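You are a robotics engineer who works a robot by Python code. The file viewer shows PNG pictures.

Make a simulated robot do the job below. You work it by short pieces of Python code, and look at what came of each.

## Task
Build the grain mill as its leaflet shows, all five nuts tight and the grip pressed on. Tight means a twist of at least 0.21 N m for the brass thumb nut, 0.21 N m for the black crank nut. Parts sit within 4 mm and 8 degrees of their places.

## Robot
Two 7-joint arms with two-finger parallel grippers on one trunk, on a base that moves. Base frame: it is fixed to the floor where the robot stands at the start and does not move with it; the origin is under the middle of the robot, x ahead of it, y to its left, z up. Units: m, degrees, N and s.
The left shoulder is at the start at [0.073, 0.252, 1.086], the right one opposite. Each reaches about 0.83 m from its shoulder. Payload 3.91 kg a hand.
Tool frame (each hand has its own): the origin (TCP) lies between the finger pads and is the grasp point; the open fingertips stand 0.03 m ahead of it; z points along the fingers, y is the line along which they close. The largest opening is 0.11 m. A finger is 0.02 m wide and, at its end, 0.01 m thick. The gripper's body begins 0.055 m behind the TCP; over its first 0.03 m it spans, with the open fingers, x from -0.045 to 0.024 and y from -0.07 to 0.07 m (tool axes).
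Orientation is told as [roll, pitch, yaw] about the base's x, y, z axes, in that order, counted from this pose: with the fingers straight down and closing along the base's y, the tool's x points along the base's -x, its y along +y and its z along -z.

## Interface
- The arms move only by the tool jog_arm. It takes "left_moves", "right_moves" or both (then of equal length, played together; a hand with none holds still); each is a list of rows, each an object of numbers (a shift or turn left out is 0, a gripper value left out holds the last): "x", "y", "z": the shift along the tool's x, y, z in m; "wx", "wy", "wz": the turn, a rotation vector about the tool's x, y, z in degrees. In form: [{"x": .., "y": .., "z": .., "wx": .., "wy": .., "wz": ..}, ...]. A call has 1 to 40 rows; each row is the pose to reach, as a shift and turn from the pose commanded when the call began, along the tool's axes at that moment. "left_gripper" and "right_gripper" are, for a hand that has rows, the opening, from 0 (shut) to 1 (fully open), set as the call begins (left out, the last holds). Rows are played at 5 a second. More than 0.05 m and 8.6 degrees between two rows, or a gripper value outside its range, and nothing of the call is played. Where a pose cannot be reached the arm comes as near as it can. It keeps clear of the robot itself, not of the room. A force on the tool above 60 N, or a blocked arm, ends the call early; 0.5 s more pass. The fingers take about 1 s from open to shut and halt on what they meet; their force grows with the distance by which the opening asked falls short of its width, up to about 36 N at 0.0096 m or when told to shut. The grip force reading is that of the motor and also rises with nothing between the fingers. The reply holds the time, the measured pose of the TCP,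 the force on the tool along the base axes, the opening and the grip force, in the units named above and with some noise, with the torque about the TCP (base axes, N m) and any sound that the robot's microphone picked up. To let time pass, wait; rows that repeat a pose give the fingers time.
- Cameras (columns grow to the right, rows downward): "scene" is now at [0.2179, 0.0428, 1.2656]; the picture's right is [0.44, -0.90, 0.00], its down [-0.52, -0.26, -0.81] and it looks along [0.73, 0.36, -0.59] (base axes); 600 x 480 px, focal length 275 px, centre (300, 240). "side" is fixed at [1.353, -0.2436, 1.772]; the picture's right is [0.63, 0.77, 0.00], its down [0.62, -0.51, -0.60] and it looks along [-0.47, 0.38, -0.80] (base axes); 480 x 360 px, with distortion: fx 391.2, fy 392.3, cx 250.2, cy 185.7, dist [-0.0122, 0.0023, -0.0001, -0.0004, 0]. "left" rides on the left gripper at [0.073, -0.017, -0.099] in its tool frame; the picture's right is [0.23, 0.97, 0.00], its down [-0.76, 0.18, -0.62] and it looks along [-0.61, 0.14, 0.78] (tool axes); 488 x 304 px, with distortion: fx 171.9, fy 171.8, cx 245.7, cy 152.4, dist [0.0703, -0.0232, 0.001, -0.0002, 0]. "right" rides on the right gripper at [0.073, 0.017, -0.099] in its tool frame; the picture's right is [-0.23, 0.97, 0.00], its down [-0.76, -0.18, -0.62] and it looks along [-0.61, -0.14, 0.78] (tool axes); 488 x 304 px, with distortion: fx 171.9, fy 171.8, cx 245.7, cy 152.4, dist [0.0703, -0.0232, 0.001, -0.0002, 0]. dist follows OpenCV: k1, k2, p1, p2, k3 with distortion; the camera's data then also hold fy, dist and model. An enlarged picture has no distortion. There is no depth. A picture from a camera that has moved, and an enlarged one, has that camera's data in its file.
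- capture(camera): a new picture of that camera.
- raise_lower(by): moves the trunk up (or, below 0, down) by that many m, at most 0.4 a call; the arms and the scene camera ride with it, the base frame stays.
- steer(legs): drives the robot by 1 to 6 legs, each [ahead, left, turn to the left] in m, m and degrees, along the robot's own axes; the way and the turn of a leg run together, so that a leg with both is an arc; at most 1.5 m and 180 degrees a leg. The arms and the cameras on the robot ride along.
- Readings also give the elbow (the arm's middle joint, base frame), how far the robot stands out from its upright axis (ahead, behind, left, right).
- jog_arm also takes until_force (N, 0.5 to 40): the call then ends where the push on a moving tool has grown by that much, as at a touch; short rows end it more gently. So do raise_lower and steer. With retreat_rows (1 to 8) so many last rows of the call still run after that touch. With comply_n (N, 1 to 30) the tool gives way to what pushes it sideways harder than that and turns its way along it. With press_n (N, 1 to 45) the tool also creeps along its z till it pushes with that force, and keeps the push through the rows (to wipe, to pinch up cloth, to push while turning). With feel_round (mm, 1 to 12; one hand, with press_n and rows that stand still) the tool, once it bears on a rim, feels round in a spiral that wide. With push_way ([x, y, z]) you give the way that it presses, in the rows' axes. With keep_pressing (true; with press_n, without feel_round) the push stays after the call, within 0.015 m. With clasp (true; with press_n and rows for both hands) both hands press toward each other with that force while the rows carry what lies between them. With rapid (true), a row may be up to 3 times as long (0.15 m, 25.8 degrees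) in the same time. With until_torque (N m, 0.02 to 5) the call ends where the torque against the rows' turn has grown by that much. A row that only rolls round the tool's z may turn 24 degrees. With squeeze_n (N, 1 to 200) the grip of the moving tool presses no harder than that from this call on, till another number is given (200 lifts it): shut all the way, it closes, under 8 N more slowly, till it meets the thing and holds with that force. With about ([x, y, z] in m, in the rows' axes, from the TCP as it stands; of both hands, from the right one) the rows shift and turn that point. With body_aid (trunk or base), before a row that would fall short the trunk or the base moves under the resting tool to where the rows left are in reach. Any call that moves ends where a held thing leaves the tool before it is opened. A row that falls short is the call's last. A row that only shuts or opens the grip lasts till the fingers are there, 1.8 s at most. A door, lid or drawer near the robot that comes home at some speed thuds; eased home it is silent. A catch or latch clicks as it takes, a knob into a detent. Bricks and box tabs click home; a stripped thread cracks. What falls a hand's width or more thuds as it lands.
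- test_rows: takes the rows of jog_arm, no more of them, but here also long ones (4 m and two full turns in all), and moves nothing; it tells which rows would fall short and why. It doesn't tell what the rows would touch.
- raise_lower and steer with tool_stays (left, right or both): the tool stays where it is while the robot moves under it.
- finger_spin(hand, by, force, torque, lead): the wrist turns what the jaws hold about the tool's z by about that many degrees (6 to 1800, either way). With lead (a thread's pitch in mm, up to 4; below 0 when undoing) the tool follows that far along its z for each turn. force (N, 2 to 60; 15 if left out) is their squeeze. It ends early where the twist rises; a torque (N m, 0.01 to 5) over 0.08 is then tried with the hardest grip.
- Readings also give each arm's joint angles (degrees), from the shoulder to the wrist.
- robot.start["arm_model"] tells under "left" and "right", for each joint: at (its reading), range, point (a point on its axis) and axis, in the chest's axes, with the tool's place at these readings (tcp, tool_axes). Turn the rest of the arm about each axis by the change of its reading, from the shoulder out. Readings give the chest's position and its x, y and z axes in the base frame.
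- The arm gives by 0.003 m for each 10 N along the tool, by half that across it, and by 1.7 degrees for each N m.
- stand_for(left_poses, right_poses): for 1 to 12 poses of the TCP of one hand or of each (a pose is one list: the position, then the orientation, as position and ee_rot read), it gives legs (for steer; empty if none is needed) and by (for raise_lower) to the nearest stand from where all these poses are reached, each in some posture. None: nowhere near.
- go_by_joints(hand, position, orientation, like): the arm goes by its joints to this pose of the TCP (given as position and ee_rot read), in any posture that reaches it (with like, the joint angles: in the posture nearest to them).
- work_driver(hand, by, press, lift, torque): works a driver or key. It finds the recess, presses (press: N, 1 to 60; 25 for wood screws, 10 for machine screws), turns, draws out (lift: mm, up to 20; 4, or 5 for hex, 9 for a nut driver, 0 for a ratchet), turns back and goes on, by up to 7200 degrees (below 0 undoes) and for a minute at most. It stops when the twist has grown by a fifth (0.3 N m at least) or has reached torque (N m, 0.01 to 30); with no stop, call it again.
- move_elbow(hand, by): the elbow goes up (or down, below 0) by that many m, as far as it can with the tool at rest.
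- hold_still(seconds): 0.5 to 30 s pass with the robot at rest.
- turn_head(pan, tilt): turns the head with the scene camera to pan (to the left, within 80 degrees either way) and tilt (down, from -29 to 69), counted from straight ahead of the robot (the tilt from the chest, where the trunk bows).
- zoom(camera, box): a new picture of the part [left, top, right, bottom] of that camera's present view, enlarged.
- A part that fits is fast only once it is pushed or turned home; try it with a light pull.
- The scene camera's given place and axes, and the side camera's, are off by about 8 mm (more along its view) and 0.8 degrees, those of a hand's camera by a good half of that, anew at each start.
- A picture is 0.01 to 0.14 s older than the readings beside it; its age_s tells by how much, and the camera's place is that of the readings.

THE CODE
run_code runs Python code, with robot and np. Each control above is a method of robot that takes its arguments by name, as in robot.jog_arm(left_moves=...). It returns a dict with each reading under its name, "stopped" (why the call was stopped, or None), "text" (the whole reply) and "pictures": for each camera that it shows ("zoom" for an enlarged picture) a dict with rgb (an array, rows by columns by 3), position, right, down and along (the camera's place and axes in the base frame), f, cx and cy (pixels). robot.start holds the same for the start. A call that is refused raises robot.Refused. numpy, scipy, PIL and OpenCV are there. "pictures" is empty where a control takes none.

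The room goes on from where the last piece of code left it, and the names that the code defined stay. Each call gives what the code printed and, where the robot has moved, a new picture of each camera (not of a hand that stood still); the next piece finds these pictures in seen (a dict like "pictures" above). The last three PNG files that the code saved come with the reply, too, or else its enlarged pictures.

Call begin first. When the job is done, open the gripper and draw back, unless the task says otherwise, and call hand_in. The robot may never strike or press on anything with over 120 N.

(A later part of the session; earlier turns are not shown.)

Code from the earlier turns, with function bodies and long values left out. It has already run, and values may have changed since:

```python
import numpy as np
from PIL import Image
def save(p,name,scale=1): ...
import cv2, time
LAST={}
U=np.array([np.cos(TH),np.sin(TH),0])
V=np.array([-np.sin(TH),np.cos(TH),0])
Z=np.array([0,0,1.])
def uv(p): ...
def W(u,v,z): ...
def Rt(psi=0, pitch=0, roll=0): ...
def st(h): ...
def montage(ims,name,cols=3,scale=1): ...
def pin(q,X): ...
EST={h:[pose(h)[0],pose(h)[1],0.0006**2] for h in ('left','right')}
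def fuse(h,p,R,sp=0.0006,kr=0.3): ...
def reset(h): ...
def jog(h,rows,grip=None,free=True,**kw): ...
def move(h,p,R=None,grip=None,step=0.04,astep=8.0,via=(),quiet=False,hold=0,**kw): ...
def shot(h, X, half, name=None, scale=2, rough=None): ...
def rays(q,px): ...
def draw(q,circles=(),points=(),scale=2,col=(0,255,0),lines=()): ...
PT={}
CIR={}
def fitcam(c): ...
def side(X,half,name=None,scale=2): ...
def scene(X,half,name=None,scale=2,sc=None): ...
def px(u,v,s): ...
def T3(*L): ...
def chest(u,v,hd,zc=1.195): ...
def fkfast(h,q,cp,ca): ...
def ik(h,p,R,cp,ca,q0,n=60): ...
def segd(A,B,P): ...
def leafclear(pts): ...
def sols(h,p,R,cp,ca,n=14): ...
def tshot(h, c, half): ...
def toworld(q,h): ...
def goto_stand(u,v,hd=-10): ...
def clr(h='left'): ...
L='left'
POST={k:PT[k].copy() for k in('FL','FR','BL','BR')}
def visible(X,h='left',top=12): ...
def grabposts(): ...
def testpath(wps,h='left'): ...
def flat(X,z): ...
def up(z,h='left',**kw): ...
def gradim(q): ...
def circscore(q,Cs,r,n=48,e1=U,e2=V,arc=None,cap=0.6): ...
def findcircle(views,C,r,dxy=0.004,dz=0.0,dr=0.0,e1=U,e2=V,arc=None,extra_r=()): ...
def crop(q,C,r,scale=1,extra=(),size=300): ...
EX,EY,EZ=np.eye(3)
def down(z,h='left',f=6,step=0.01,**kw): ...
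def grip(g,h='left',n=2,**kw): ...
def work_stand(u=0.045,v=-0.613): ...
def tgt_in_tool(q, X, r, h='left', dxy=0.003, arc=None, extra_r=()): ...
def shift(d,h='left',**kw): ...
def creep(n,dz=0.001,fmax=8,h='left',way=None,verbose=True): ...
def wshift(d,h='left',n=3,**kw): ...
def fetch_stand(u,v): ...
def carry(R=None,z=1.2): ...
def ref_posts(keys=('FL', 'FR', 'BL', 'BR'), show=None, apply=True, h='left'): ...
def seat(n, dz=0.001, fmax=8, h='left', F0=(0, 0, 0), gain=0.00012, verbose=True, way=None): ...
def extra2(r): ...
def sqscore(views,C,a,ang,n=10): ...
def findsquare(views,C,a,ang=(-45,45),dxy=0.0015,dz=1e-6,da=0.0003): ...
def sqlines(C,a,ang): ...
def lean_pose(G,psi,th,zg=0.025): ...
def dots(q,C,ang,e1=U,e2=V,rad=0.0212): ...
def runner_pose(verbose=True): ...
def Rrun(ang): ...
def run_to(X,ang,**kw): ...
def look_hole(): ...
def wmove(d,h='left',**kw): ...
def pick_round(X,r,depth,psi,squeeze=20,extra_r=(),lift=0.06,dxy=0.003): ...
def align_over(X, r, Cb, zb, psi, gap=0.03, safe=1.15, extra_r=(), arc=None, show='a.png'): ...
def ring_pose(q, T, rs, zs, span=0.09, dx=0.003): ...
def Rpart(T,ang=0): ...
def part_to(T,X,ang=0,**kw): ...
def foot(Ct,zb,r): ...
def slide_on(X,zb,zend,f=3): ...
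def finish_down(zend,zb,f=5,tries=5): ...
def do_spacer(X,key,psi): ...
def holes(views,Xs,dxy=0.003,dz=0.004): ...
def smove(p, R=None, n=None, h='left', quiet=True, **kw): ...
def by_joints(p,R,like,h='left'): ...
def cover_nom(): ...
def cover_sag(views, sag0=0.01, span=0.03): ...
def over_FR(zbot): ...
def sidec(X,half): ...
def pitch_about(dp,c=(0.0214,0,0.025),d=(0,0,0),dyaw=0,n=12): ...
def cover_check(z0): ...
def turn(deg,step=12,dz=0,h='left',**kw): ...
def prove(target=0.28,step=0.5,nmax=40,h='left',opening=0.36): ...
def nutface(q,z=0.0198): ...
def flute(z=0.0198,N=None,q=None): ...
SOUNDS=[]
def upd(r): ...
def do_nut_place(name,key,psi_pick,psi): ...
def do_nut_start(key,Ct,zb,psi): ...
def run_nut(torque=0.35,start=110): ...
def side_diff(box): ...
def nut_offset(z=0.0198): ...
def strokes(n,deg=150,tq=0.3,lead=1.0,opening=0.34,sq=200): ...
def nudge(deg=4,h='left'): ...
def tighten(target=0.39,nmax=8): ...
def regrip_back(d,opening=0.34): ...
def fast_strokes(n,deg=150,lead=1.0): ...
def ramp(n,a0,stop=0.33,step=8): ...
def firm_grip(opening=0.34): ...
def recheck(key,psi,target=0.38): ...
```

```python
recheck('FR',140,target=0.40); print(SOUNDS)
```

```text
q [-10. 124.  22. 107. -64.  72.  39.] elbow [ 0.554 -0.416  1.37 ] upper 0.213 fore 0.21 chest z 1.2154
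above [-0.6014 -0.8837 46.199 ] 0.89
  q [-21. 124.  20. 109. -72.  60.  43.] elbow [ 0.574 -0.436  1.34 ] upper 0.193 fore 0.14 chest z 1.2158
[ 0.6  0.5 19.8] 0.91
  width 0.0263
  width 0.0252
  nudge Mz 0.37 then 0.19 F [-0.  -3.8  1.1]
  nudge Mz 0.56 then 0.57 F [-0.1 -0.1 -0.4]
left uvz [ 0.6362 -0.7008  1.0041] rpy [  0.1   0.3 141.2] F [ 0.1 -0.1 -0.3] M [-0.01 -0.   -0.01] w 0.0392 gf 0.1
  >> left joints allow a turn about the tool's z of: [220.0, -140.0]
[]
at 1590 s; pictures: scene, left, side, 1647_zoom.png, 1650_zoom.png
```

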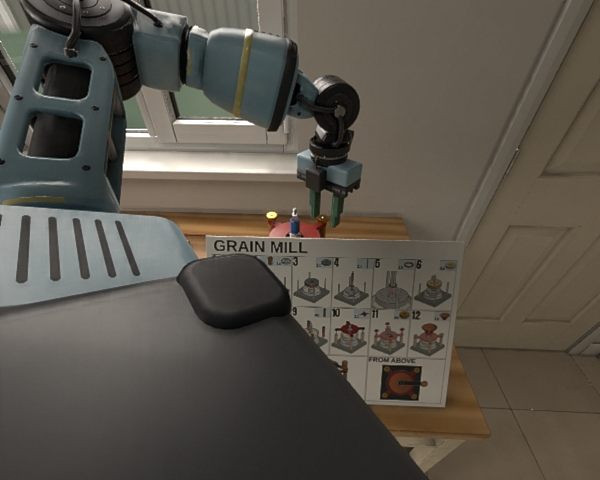

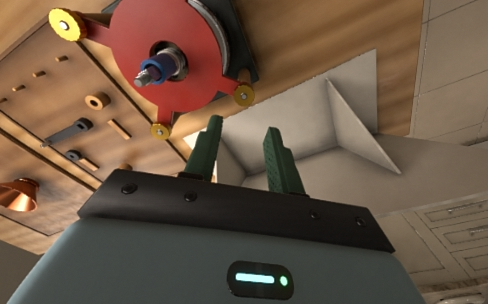

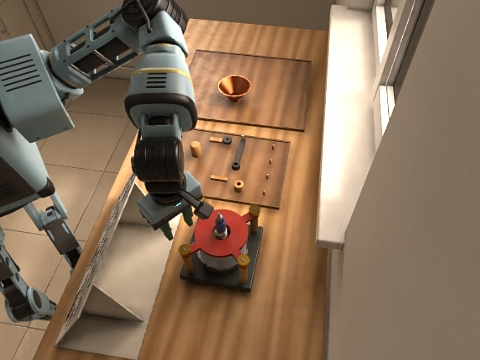

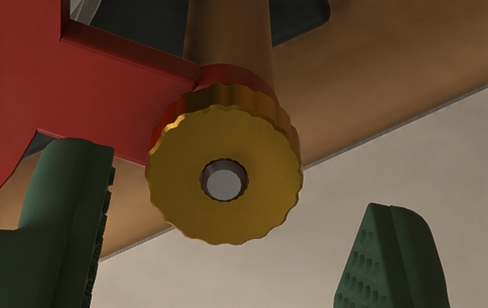

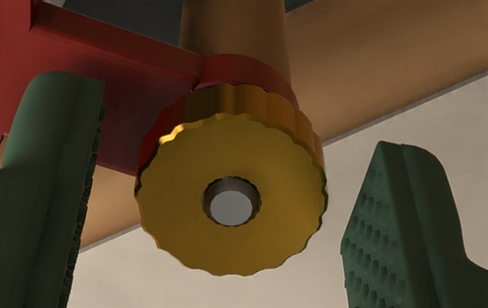

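```python
def to_stop(key,psi,nmax=22):
    up(1.10,step=0.03); move(L,flat(POST[key],1.10),Rt(psi),quiet=True,grip=0.36); clr()
    move(L,flat(POST[key],1.03),step=0.02,quiet=True,until_force=4,hold=1)
    q=tshot(L,[0,0,0.045],0.025); Ch,e=tgt_in_tool(q,flat(POST[key],0.9845),0.0043); print('above',Ch*1000,e)
    if e>0.5: shift([Ch[0],Ch[1],0])
    r=move(L,flat(EST[L][0],1.0045),step=0.005,quiet=True,until_force=4,hold=1); clr()
    o=nut_offset(); print(o[0]*1000,o[1]); assert not r['stopped'] and np.linalg.norm(o[0][:2])<0.002
    shift([o[0][0]*0.6,o[0][1]*0.6,0])
    if firm_grip():
        for i in range(nmax):
            m=nudge(2); rest=LAST['left_moment'][2]
            if m>=0.52 or rest>=0.36 or SOUNDS: break
        print('  1 s later',[upd(robot.hold_still(seconds=0.5))['left_moment'][2] for k in range(3)],LAST['left_gripper_width'])
    jog(L,[{'wz':-0.2}]*2,free=False); grip(0.36,n=3); up(1.10,step=0.02)
to_stop('FL',150)
```

```text
q [ 41. 107. -22. 117. -75.  86.  41.] elbow [ 0.516 -0.283  1.304] upper 0.225 fore 0.199 chest z 1.2178
above [ 0.6915  1.0898 45.5515] 0.91
  q [ 36. 103. -32. 119. -85.  74.  44.] elbow [ 0.531 -0.29   1.276] upper 0.21 fore 0.136 chest z 1.2178
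[ 0.6 -0.1 19.8] 0.89
  width 0.0263
  width 0.0266
  width 0.0271
  width 0.0266
left uvz [ 0.6404 -0.5672  1.0035] rpy [ -0.3   0.  178.2] F [ 0.6  0.5 -0.4] M [-0.02 -0.01  0.  ] w 0.0398 gf 0.0
  >> left joints allow a turn about the tool's z of: [240.0, -100.0]
at 1611 s; pictures: scene, left, side, 1667_zoom.png, 1670_zoom.png
```

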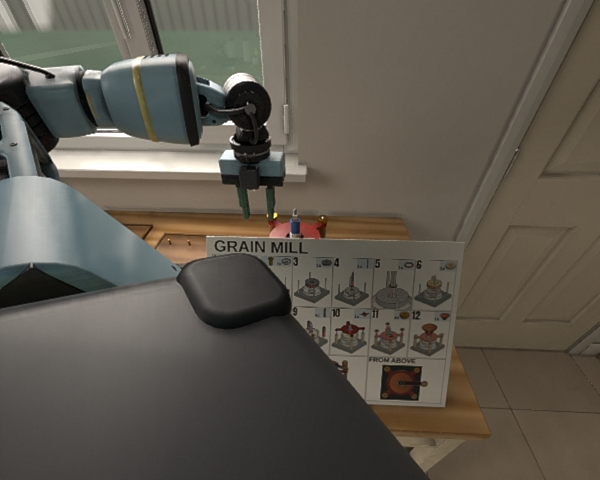

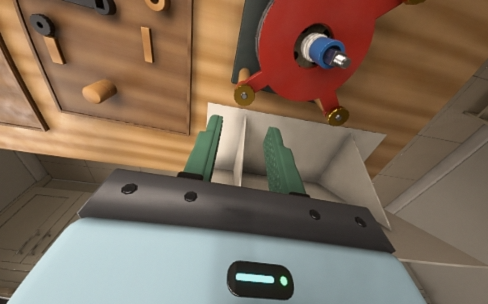

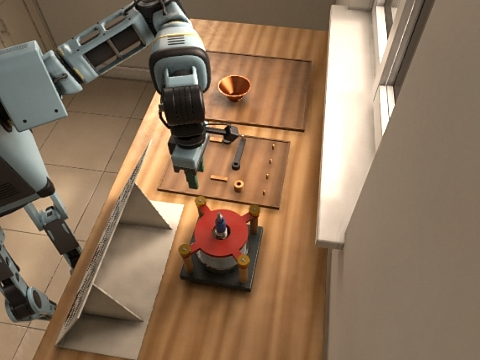

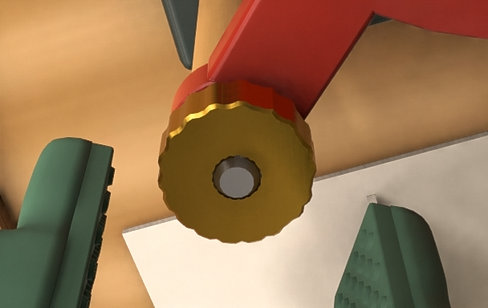

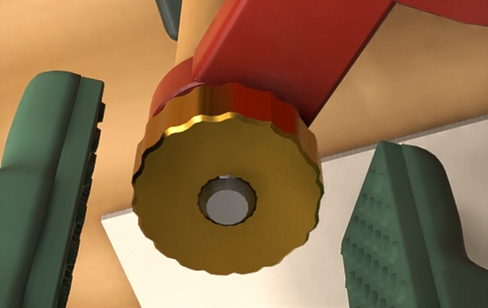

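```python
to_stop('FL',138)
```

```text
q [ 45. 106. -23. 117. -75.  87.  30.] elbow [ 0.517 -0.283  1.295] upper 0.221 fore 0.197 chest z 1.2168
above [ 1.4232  0.3049 45.2619] 0.76
  q [ 40. 103. -34. 119. -85.  75.  32.] elbow [ 0.529 -0.29   1.273] upper 0.209 fore 0.137 chest z 1.2168
[ 0.2  0.5 19.8] 0.81
  width 0.0249
  nudge Mz 0.43 then 0.3 F [-0.3  0.8 -0.4]
  nudge Mz 0.48 then 0.22 F [ 0.5 -0.   1.2]
  nudge Mz 0.49 then 0.25 F [ 0.7 -0.7 -0.1]
  nudge Mz 0.43 then 0.26 F [0.2 0.5 0.2]
  nudge Mz 0.48 then 0.26 F [-0.   0.7 -1. ]
  nudge Mz 0.5 then 0.25 F [-0.2 -0.1  0.3]
  nudge Mz 0.52 then 0.34 F [0.8 0.3 1.3]
  1 s later [0.22, 0.18, 0.12] 0.025
left uvz [ 0.6407 -0.5663  1.0038] rpy [  0.    0.1 124.3] F [ 0.9 -0.3  0.5] M [-0.    0.03 -0.01] w 0.0394 gf 0.1
  >> left joints allow a turn about the tool's z of: [190.0, -150.0]
at 1632 s; pictures: scene, left, side, 1691_zoom.png, 1694_zoom.png
```

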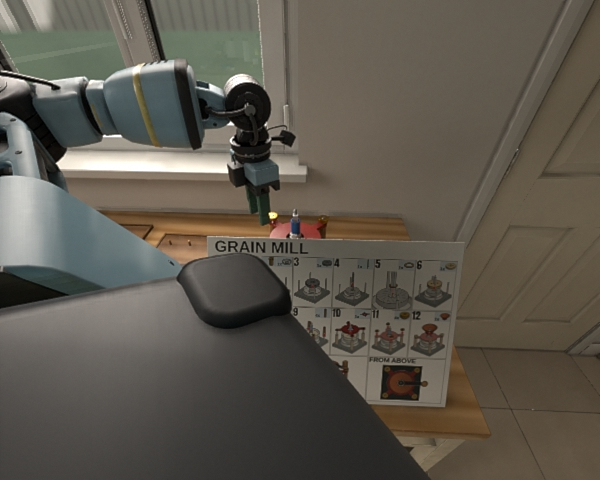

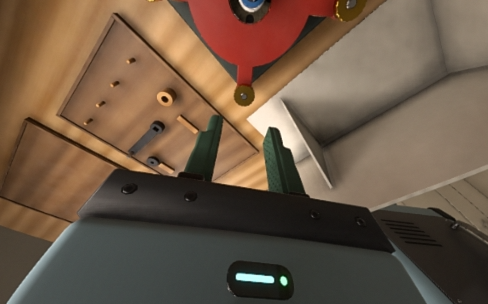

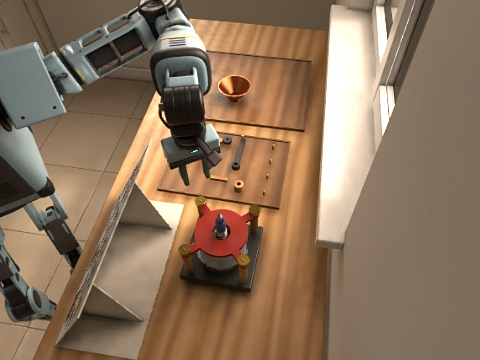

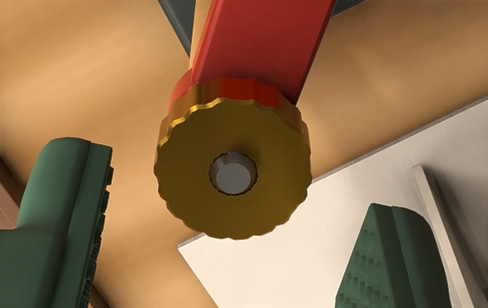

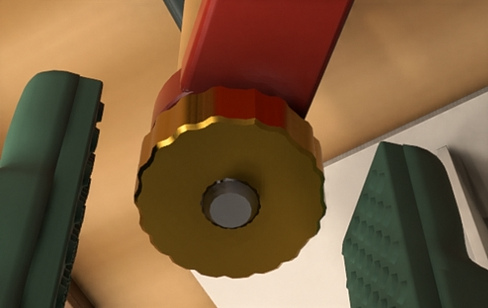

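```python
print(SOUNDS)
up(1.2); move(L,W(0.70,-0.60,1.2),Rt(60),quiet=True); move(L,W(0.70,-0.60,1.2),Rt(0),quiet=True); clr()
print(side_diff([55,290,150,352]))
goto_stand(-0.02,-0.06); st(L); clr()
print({k:(uv(v) if isinstance(v,np.ndarray) else v) for k,v in PT.items()}); print({k:v for k,v in CIR.items()})
```

```text
[]
  q [   6.  110.   24.   95.  -69.   99. -116.] elbow [ 0.543 -0.34   1.332] upper 0.216 fore 0.26 chest z 1.2199
(np.float32(0.01), np.float32(-0.03), 0.98)
steer None (array([-0.0215, -0.0594]), -9.7)
left uvz [ 0.6318 -0.0429  1.1998] rpy [-0.1  0.1  0.1] F [-0.1 -0.   1. ] M [0.   0.   0.01] w 0.0394 gf 0.1
  q [   6.  110.   24.   95.  -69.   99. -116.] elbow [0.475 0.218 1.331] upper 0.658 fore 0.549 chest z 1.2192
{'nutA': array([ 0.5216, -0.2464,  0.8735]), 'nutB': array([ 0.5855, -0.3655,  0.8731]), 'nutC': array([ 0.6159, -0.427 ,  0.8711]), 'nutD': array([ 0.7414, -0.3197,  0.8738]), 'washer': array([ 0.6645, -0.4444,  0.859 ]), 'grip': array([ 0.5542, -0.3128,  0.904 ]), 'blue': array([ 0.605 , -0.2976,  0.8926]), 'black': array([ 0.6404, -0.2492,  0.8742]), 'crank': array([ 0.6861, -0.3463,  0.8749]), 'pin': array([ 0.6894, -0.2373,  0.8854]), 'spring': array([ 0.7274, -0.2335,  0.8938]), 'bush': array([ 0.5106, -0.4202,  0.8945]), 'sp2': array([ 0.7863, -0.3136,  0.9405]), 'sp3': array([ 0.7348, -0.3536,  0.9808]), 'spindle': array([ 0.7106, -0.4265,  1.0189]), 'FL': array([ 0.6398, -0.5661,  0.984 ]), 'FR': array([ 0.6344, -0.7022,  0.9835]), 'BL': array([ 0.7762, -0.5712,  0.9845]), 'BR': array([ 0.771 , -0.7074,  0.9852]), 'hub': array([ 0.7053, -0.6361,  0.9141]), 'FLfoot': array([ 0.6393, -0.5675,  0.8765]), 'BLfoot': array([ 0.7759, -0.572 ,  0.8758]), 'pan': array([0.5025, 0.1321, 0.8766]), 'runner': array([0.6483, 0.1478, 0.8779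]), 'hopper': array([ 0.6257, -0.0353,  0.9135]), 'glass': array([0.7993, 0.1429, 0.9313]), 'red': array([ 0.7807, -0.0568,  0.8689])}
{'nutA': (array([0.5527, 0.1663, 0.8722]), np.float64(0.013598975831601096)), 'nutB': (array([0.6806, 0.1204, 0.872 ]), np.float64(0.01376105908313386)), 'nutC': (array([0.7437, 0.0951, 0.8724]), np.float64(0.013763078754897892)), 'nutD': (array([0.7653, 0.259 , 0.8735]), np.float64(0.013522134117066625)), 'washer': (array([0.7897, 0.1146, 0.8605]), np.float64(0.012719142190542553)), 'blue': (array([0.6482, 0.1828, 0.8921]), np.float64(0.009716202846707583)), 'black': (array([0.6433, 0.244 , 0.8729]), np.float64(0.013822018107508863)), 'crank': (array([0.7414, 0.2012, 0.8755]), np.float64(0.012248189374444489)), 'spring': (array([0.6965, 0.3125, 0.8932]), np.float64(0.009748845436229668)), 'bush': (array([0.661 , 0.0294, 0.8961]), np.float64(0.012505368760047032)), 'sp4': (array([0.8725, 0.2034, 0.9407]), np.float64(0.010040015210901953)), 'sp3': (array([0.8328, 0.2488, 0.9412]), np.float64(0.009976403382178882)), 'stone': (array([0.4084, 0.2881, 0.8786]), np.float64(0.049755370625980705)), 'stoneh': (array([0.4083, 0.2879, 0.8786]), np.float64(0.013390152314910898)), 'pan': (array([0.2813, 0.4296, 0.878 ]), np.float64(0.06420833399111008)), 'panh': (array([0.2836, 0.4353, 0.8617]), np.float64(0.022642933603016932)), 'runner': (array([0.3824, 0.5434, 0.8777]), np.float64(0.05011447811562797)), 'hopper': (array([0.4885, 0.3918, 0.9143]), np.float64(0.05257224867779992)), 'glass': (array([0.5013, 0.6383, 0.9354]), np.float64(0.059901883192652196)), 'red': (array([0.6173, 0.4807, 0.8674]), np.float64(0.021927888384347633)), 'redo': (array([0.6173, 0.4809, 0.8681]), np.float64(0.06379863812340573))}
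at 1642 s; pictures: scene, right, left, side
```

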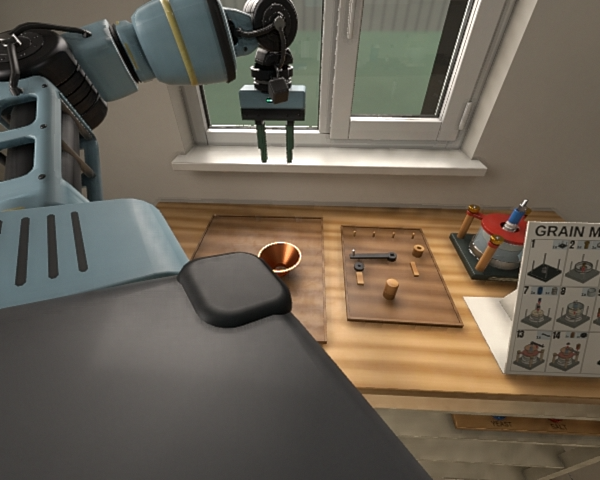

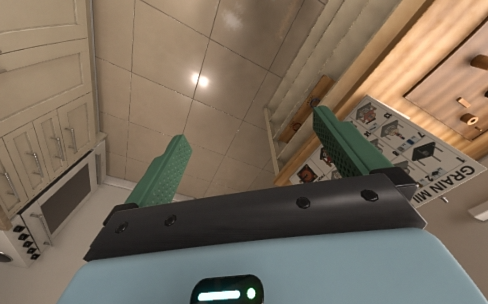

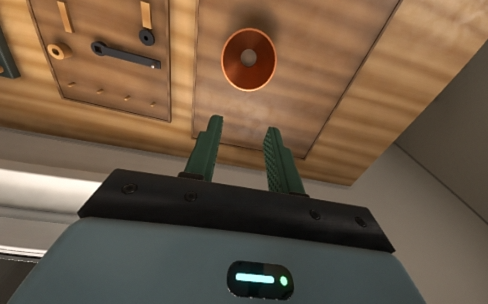

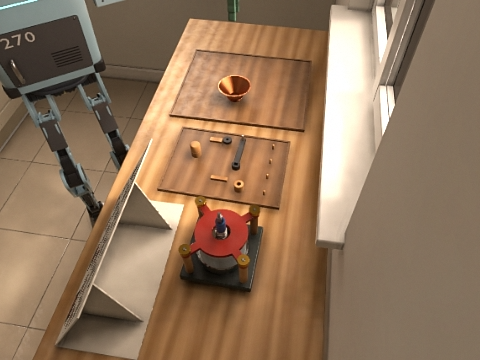

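```python
HP=CIR['hopper'][0].copy(); HV=[]
move(L,flat(HP,1.03)+U*0.075,Rt(0),quiet=True,hold=2); HV.append(shot(L,flat(HP,0.895),0.075))
move(L,flat(HP,0.965)-U*0.09+V*0.09,Rt(0),quiet=True,hold=2,via=[(flat(HP,1.03)-U*0.05+V*0.05,Rt(0))]); clr(); HV.append(shot(L,flat(HP,0.89),0.07))
montage(HV,'a.png',2)
```

```text
  q [ -29.   62.   49.  127. -105.  100. -114.] elbow [0.388 0.322 1.108] upper 0.658 fore 0.56 chest z 1.2211
at 1646 s; pictures: scene, left, side, a.png
```

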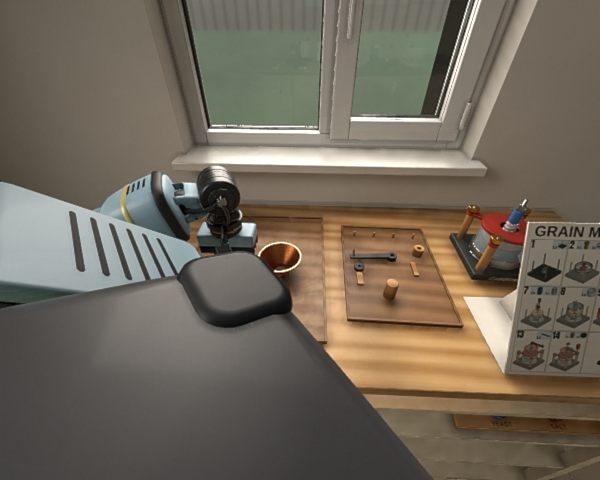

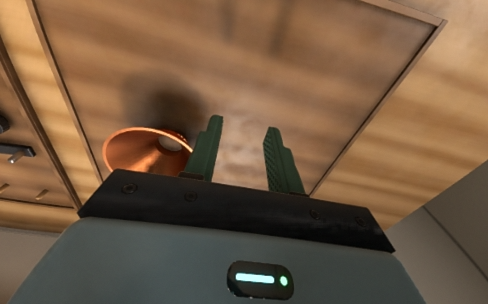

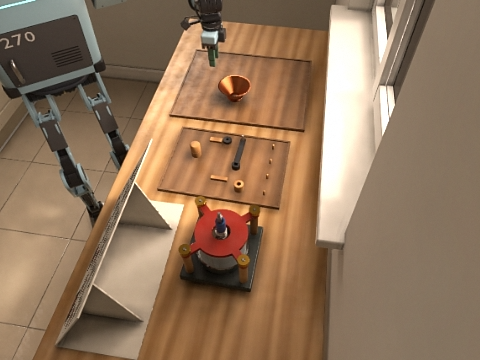

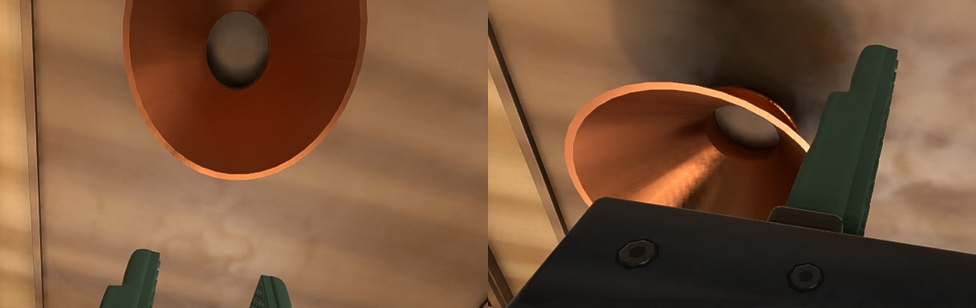

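```python
r=move(L,flat(HP,0.925)+U*0.05+V*0.17,Rt(0),quiet=True,hold=2,via=[(flat(HP,0.965)-U*0.03+V*0.17,Rt(0))],step=0.025); clr(); print(r['stopped'])
HV.append(shot(L,flat(HP,0.885),0.055)); HV.append(scene(flat(HP,0.885),0.06)); HV.append(sidec(flat(HP,0.885),0.06))
montage(HV[2:],'a.png',2)
save(HV[2],'b.png',2)
```

```text
q [ -30.   71.   45.   91. -103.   87. -140.] elbow [0.42  0.307 1.14 ] upper 0.659 fore 0.655 chest z 1.2209
None
at 1648 s; pictures: scene, left, side, a.png, b.png
```

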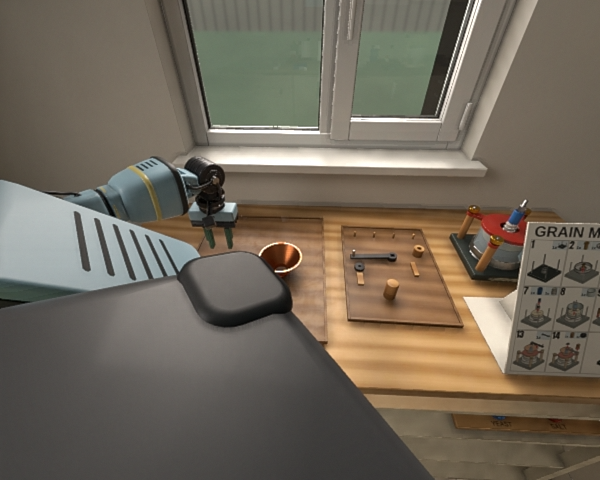

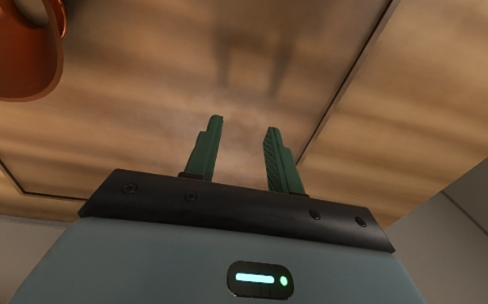

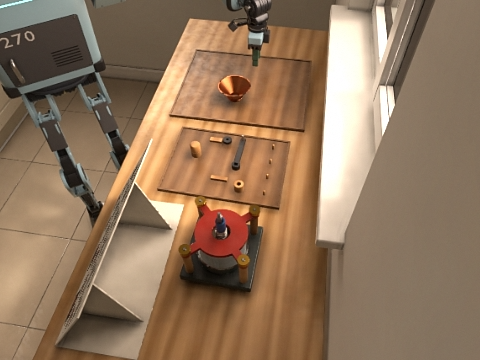

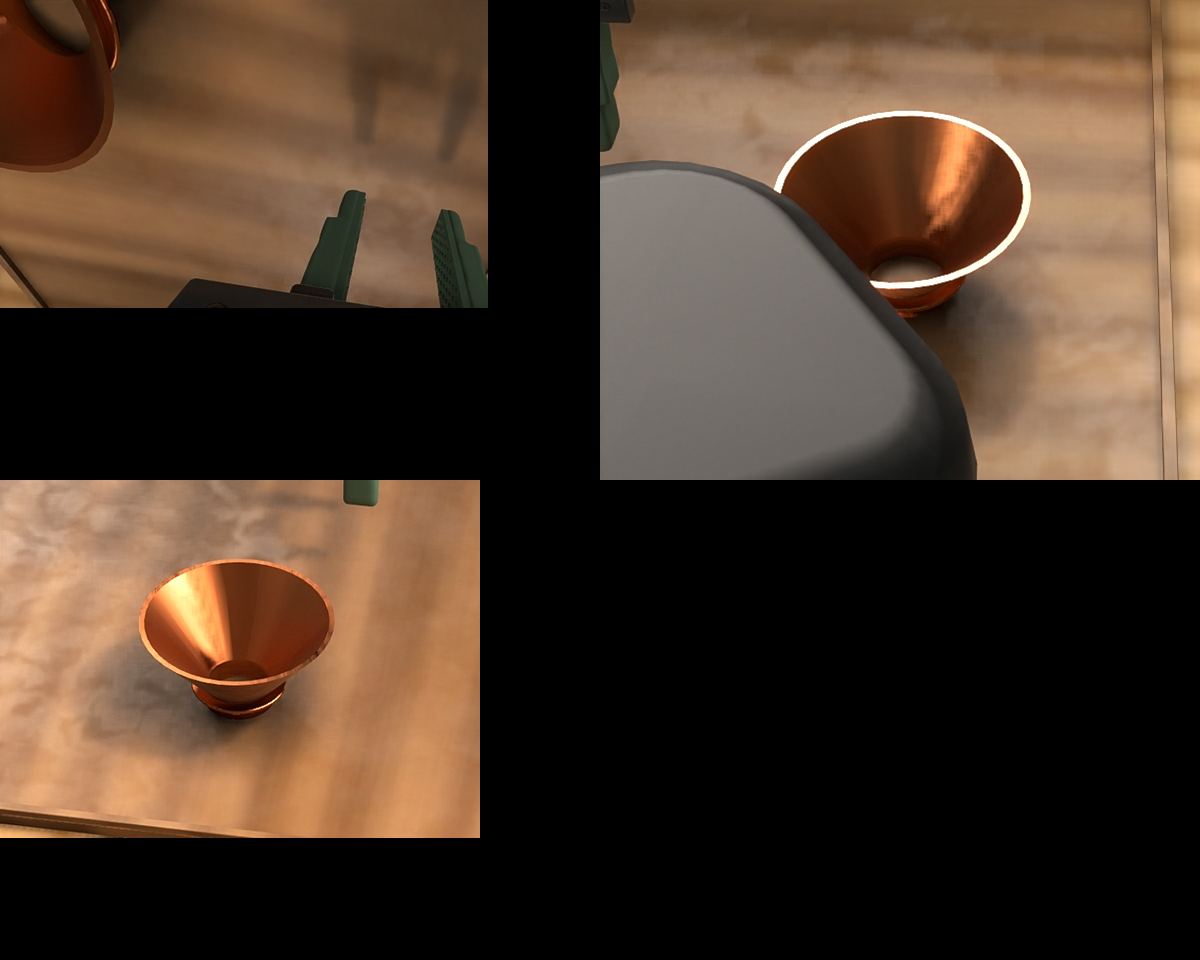

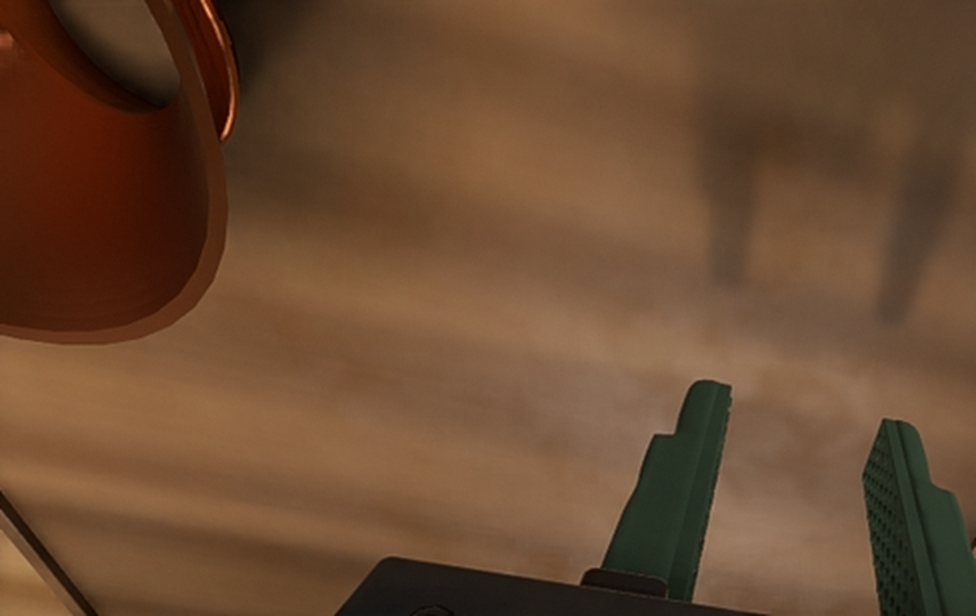

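```python
views=[HV[0],HV[1],HV[3],HV[4]]
C,r,e=findcircle(views,HP,0.0526,dxy=0.002,dz=0.002,dr=0.001); print('rim in',uv(C),r,e)
C2,r2,e=findcircle(views,C,0.0557,dxy=0.001,dz=0.001,dr=0.001); print('rim out',uv(C2),r2,e)
HC=(C+C2)/2
zs=np.arange(0.855,0.885,0.0005); rs=np.arange(0.014,0.034,0.0004)
S=np.array([[np.array([circscore(q,flat(HC,z)[None],r,n=72,cap=0.3)[0] for q in views]) for r in rs] for z in zs])
from scipy.ndimage import maximum_filter
T=S.mean(2); mx=(T==maximum_filter(T,size=5)); idx=np.argwhere(mx); idx=idx[np.argsort(-T[mx])][:10]
for i,j in idx: print(round(zs[i],4),round(rs[j],4),np.round(S[i,j],2))
```

```text
rim in [ 0.6249 -0.036   0.9147] 0.05308333333333333 0.65
rim out [ 0.626  -0.0356  0.9152] 0.05536666666666667 0.56
0.871 0.0176 [0.98 0.53 0.57 0.63]
0.8565 0.0184 [0.94 0.61 0.51 0.61]
0.8585 0.018 [0.96 0.58 0.52 0.6 ]
0.855 0.0184 [0.93 0.64 0.52 0.56]
0.8595 0.014 [0.61 0.73 0.58 0.59]
0.8575 0.0148 [0.6  0.6  0.56 0.63]
0.8635 0.0144 [0.61 0.6  0.57 0.54]
0.875 0.014 [0.57 0.23 0.38 0.44]
0.863 0.0244 [0.04 0.48 0.45 0.59]
0.8805 0.0172 [0.95 0.03 0.1  0.41]
at 1648 s; pictures: none, as the robot has not moved
```

```python
cs=[(flat(HC,0.9148),0.0527),(flat(HC,0.9148),0.0557),(flat(HC,0.871),0.018,(255,255,0)),(flat(HC,0.858),0.018,(0,255,255)),(flat(HC,0.858),0.021,(0,0,255)),(flat(HC,0.869),0.028,(255,0,255))]
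montage([draw(HV[0],cs,scale=2),draw(HV[1],cs,scale=2)],'a.png',1)
montage([draw(HV[4],cs[2:],scale=3)[300:850,350:1100],draw(HV[3],cs[2:],scale=3)[550:1100,600:1350]],'b.png',2)
```

```text
at 1648 s; pictures: a.png, b.png
```

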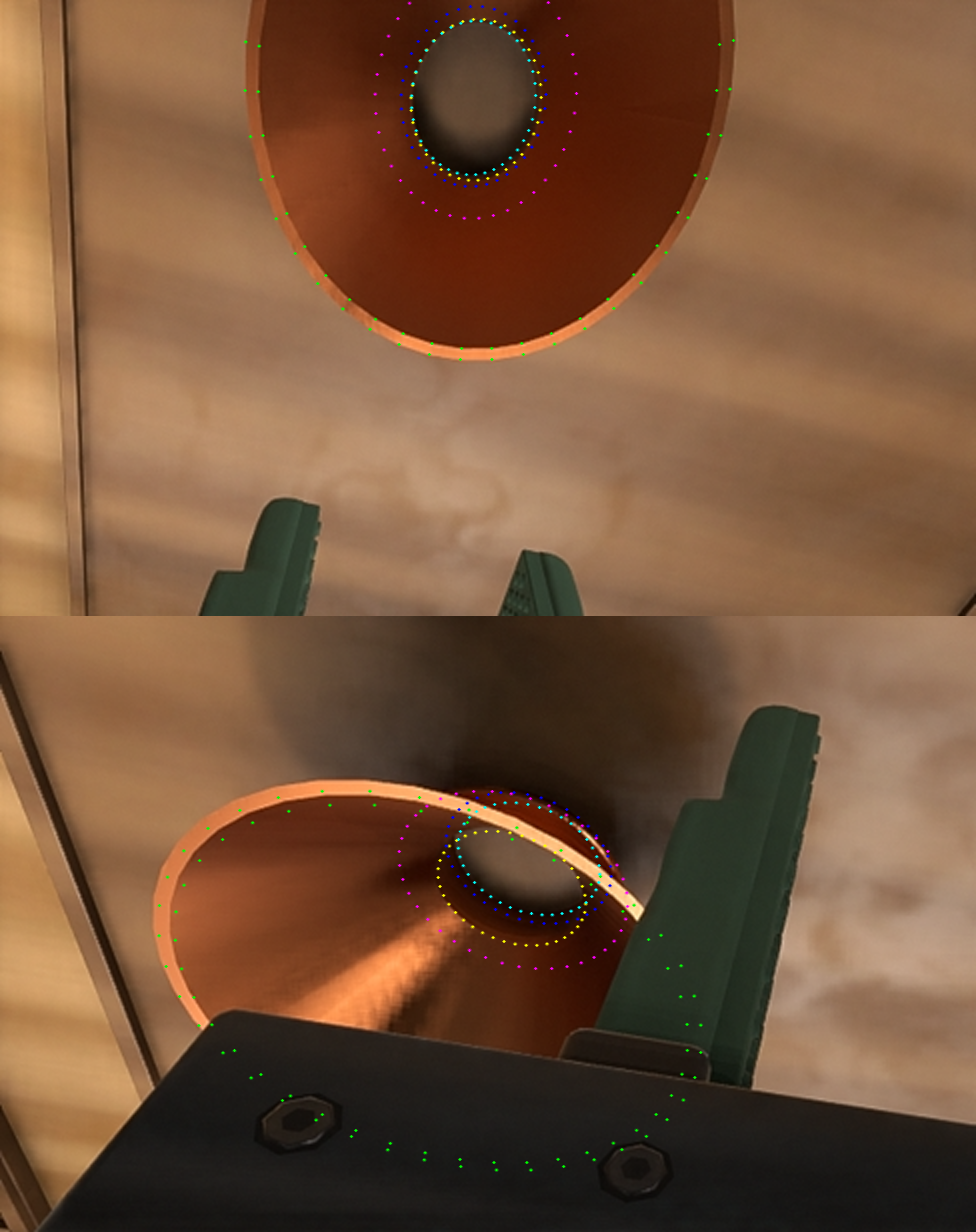

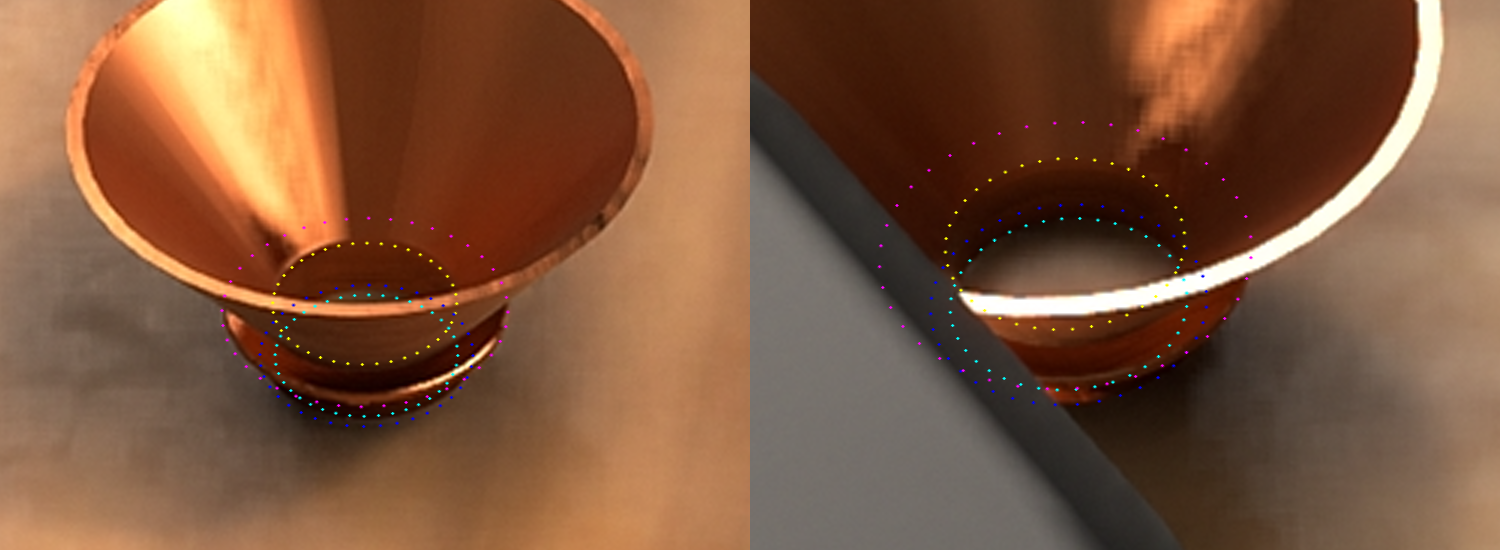

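```python
HC=W(0.6255,-0.0358,0.9148); TH=39
Rh=Rt(0,0,-TH); dw=Rh@EZ; print(uv(dw))
rimpt=HC+V*0.0542
Pg=rimpt+dw*(0.026-0.03); Pa=Pg-dw*0.045
up(1.0,step=0.03)
print(testpath([(flat(Pa,1.0),Rh),(Pa,Rh),(Pg,Rh),(flat(Pg,1.2),Rh)]))
```

```text
[ 0.     -0.6293 -0.7771]
every row is in reach
at 1649 s; pictures: scene, left, side
```

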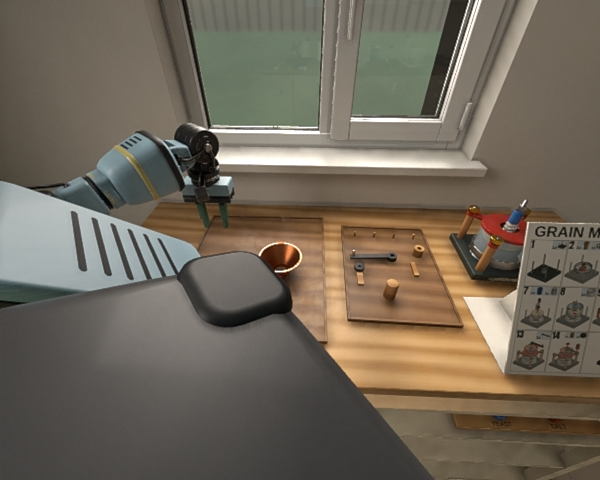

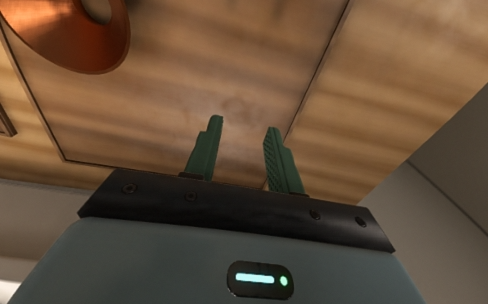

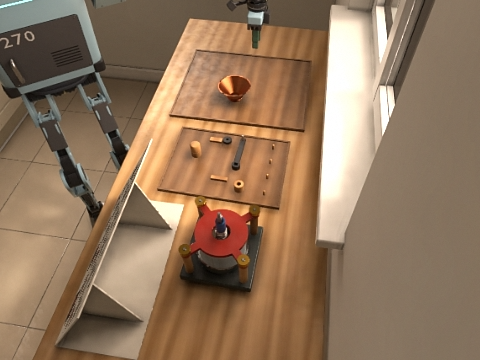

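```python
move(L,flat(Pa,1.0),Rh,grip=0.2,quiet=True); clr()
move(L,Pa,Rh,quiet=True,step=0.015,until_force=4,hold=2); clr(); st(L)
def hop_T(p,R,HCw):
    return dict(C=R.T@(HCw-p),e1=R.T@U,e2=R.T@V,e3=R.T@Z)
def drawT(q,T,rs,zs,scale=2):
    im=cv2.resize(np.asarray(q['rgb']).astype(np.uint8),None,fx=scale,fy=scale,interpolation=cv2.INTER_CUBIC)
    t=np.linspace(0,2*np.pi,48,endpoint=False)
    for r,z in zip(rs,zs):
        X=T['C']+T['e3']*z+r*(np.cos(t)[:,None]*T['e1']+np.sin(t)[:,None]*T['e2'])
        for x in pin(q,X)[0]: cv2.circle(im,tuple(int(a) for a in ((x+0.5)*scale-0.5)*16),14,(0,255,0),-1,cv2.LINE_AA,4)
    return im
T=hop_T(EST[L][0],EST[L][1],HC); q=tshot(L,T['C']-T['e3']*0.015,0.07)
C,r,e=findcircle([q],T['C'],0.0527,dxy=0.003,e1=T['e1'],e2=T['e2'],extra_r=(0.0557,)); print((C-T['C'])*1000,e); T['C']=C
Image.fromarray(drawT(q,T,[0.0527,0.0557,0.028,0.021],[0,0,-0.0458,-0.0568])).save('a.png')
```

```text
q [ -20.   54.   56.  104.  -84.   84. -142.] elbow [0.367 0.317 1.066] upper 0.659 fore 0.682 chest z 1.2206
  q [ -19.   52.   50.  101.  -86.   80. -147.] elbow [0.358 0.315 1.053] upper 0.659 fore 0.682 chest z 1.2206
left uvz [0.627  0.0508 0.9524] rpy [-39.   -0.2  -0.1] F [ 0.9 -0.8  0.6] M [0.01 0.01 0.01] w 0.022 gf 0.1
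[ 1.2007  1.0867 -0.8816] 0.76
at 1655 s; pictures: scene, left, side, a.png
```

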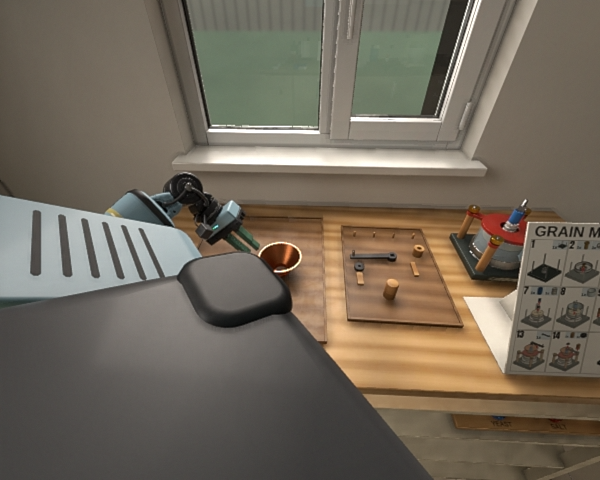

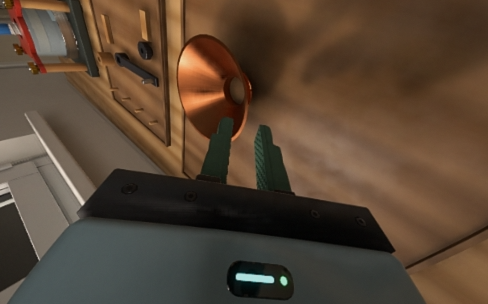

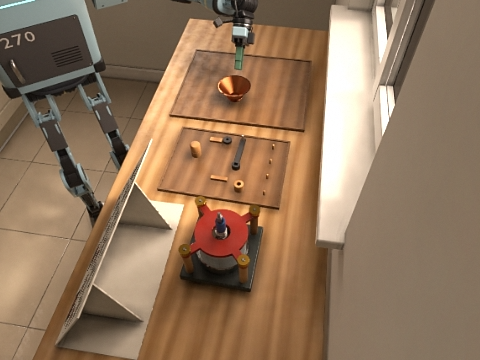

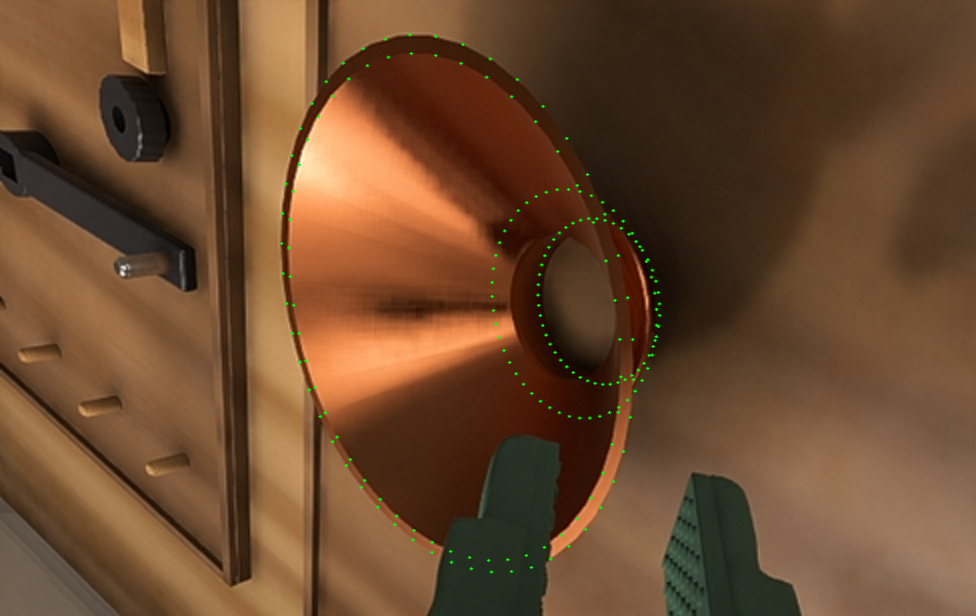

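```python
rp=T['C']+T['e2']*0.0542; print(rp*1000)
shift([rp[0],rp[1]-0.0004,0])
d=rp[2]-0.004
r=move(L,EST[L][0]+EST[L][1]@np.array([0,0,d]),step=0.006,until_force=2.5,quiet=True,hold=1); st(L)
T['C']=T['C']-np.array([rp[0],rp[1]-0.0004,d])
q=tshot(L,T['C']-T['e3']*0.015,0.07)
C,r_,e=findcircle([q],T['C'],0.0527,dxy=0.003,e1=T['e1'],e2=T['e2'],extra_r=(0.0557,)); print((C-T['C'])*1000,e); T['C']=C
print((T['C']+T['e2']*0.0542)*1000)
Image.fromarray(drawT(q,T,[0.0527,0.0557,0.028,0.021],[0,0,-0.0458,-0.0568])).save('a.png')
```

```text
[ 1.9628  0.3633 48.4052]
left uvz [0.6251 0.0228 0.9192] rpy [-39.   -0.2  -0.1] F [-0.1  0.6 -0.4] M [ 0.01 -0.03 -0.02] w 0.022 gf 0.0
[ 1.1998 -0.3121  0.2511] 0.72
[1.1998 0.0879 4.2511]
at 1657 s; pictures: scene, left, side, a.png
```

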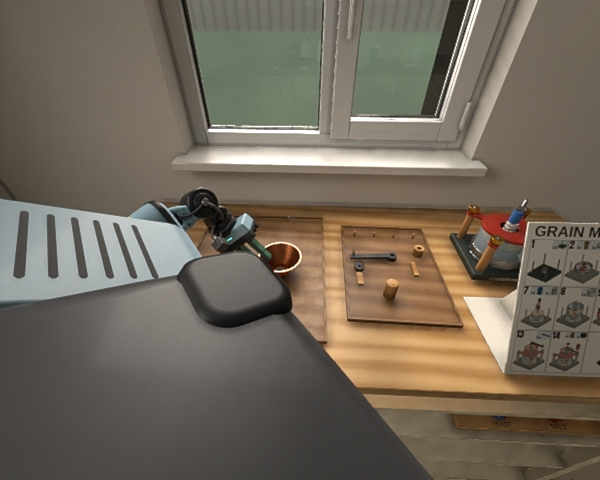

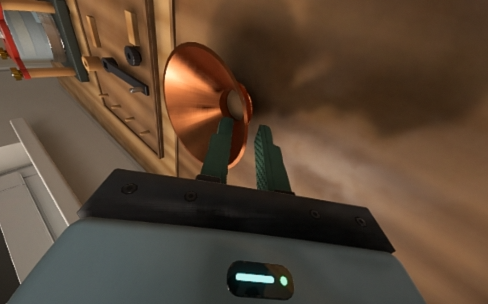

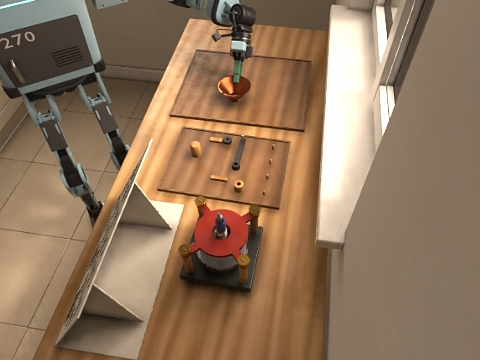

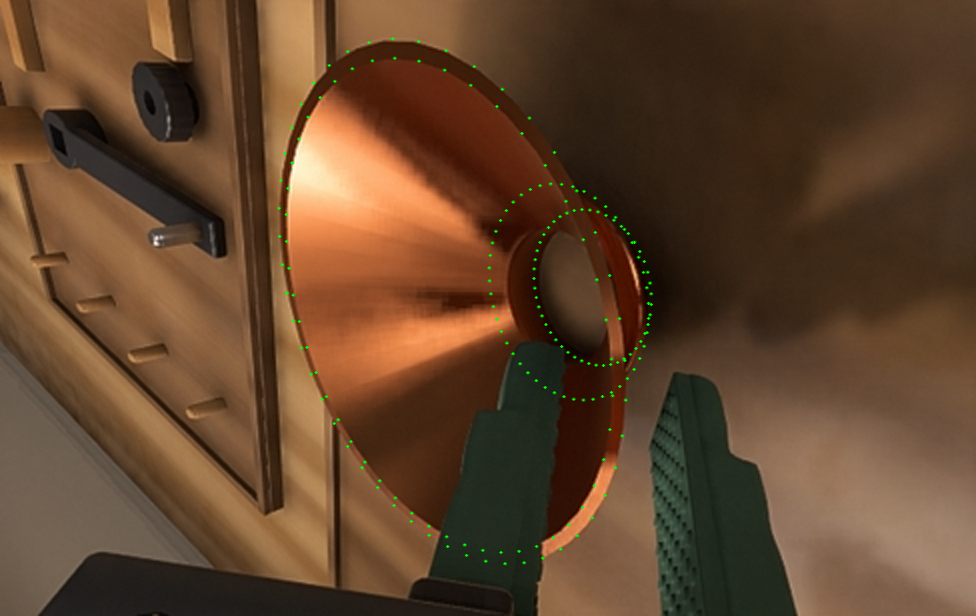

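```python
shift([0.0008,-0.0003,0]); T['C']=T['C']-np.array([0.0008,-0.0003,0])
grip(0.10,n=3,squeeze_n=25); grip(0.06,n=3); grip(0,n=4,squeeze_n=25)
q=tshot(L,T['C']-T['e3']*0.015,0.07); T1=ring_pose(q,T,[0.0527,0.0557,0.018],[0,0,-0.043])
wmove(Z*0.02,step=0.004,hold=2)
q2=tshot(L,T['C']-T['e3']*0.015,0.07); T2=ring_pose(q2,T,[0.0527,0.0557,0.018],[0,0,-0.043])
montage([drawT(q,T1,[0.0527,0.0557,0.018],[0,0,-0.043]),drawT(q2,T2,[0.0527,0.0557,0.018],[0,0,-0.043])],'a.png',1)
print(upd(robot.hold_still(seconds=1))['left_contact_force'])
```

```text
left uvz [0.6246 0.0219 0.9186] rpy [-39.   -0.2  -0.1] F [-0.6  0.   0.2] M [-0.04  0.01  0.  ] w 0.0112 gf 0.1
  >> left joints allow a turn about the tool's z of: [20.0, -320.0]
left uvz [0.6246 0.0219 0.9186] rpy [-39.   -0.2  -0.1] F [-0.2 -0.1 -0.7] M [ 0.02  0.01 -0.03] w 0.007 gf 0.0
  >> left joints allow a turn about the tool's z of: [20.0, -320.0]
left uvz [0.6247 0.0218 0.9188] rpy [-39.   0.   0.] F [-0.6 -0.3  1.8] M [-0.14  0.06  0.03] w 0.0025 gf 22.1
  >> left joints allow a turn about the tool's z of: [20.0, -320.0]
shift [-0.23 -0.85 -0.69] tilt [ 0.01 -0.81] 0.66
left uvz [0.6234 0.0211 0.9392] rpy [-38.7  -0.2  -0. ] F [ 0.5 -1.  -1.7] M [ 0.09 -0.03  0.  ] w 0.0025 gf 22.5
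  >> left joints allow a turn about the tool's z of: [20.0, -320.0]
shift [-0.16 -1.09 -1.08] tilt [ 0.03 -1.04] 0.7
[-0.4, -0.1, -1.4]
at 1664 s; pictures: scene, left, side, a.png
```

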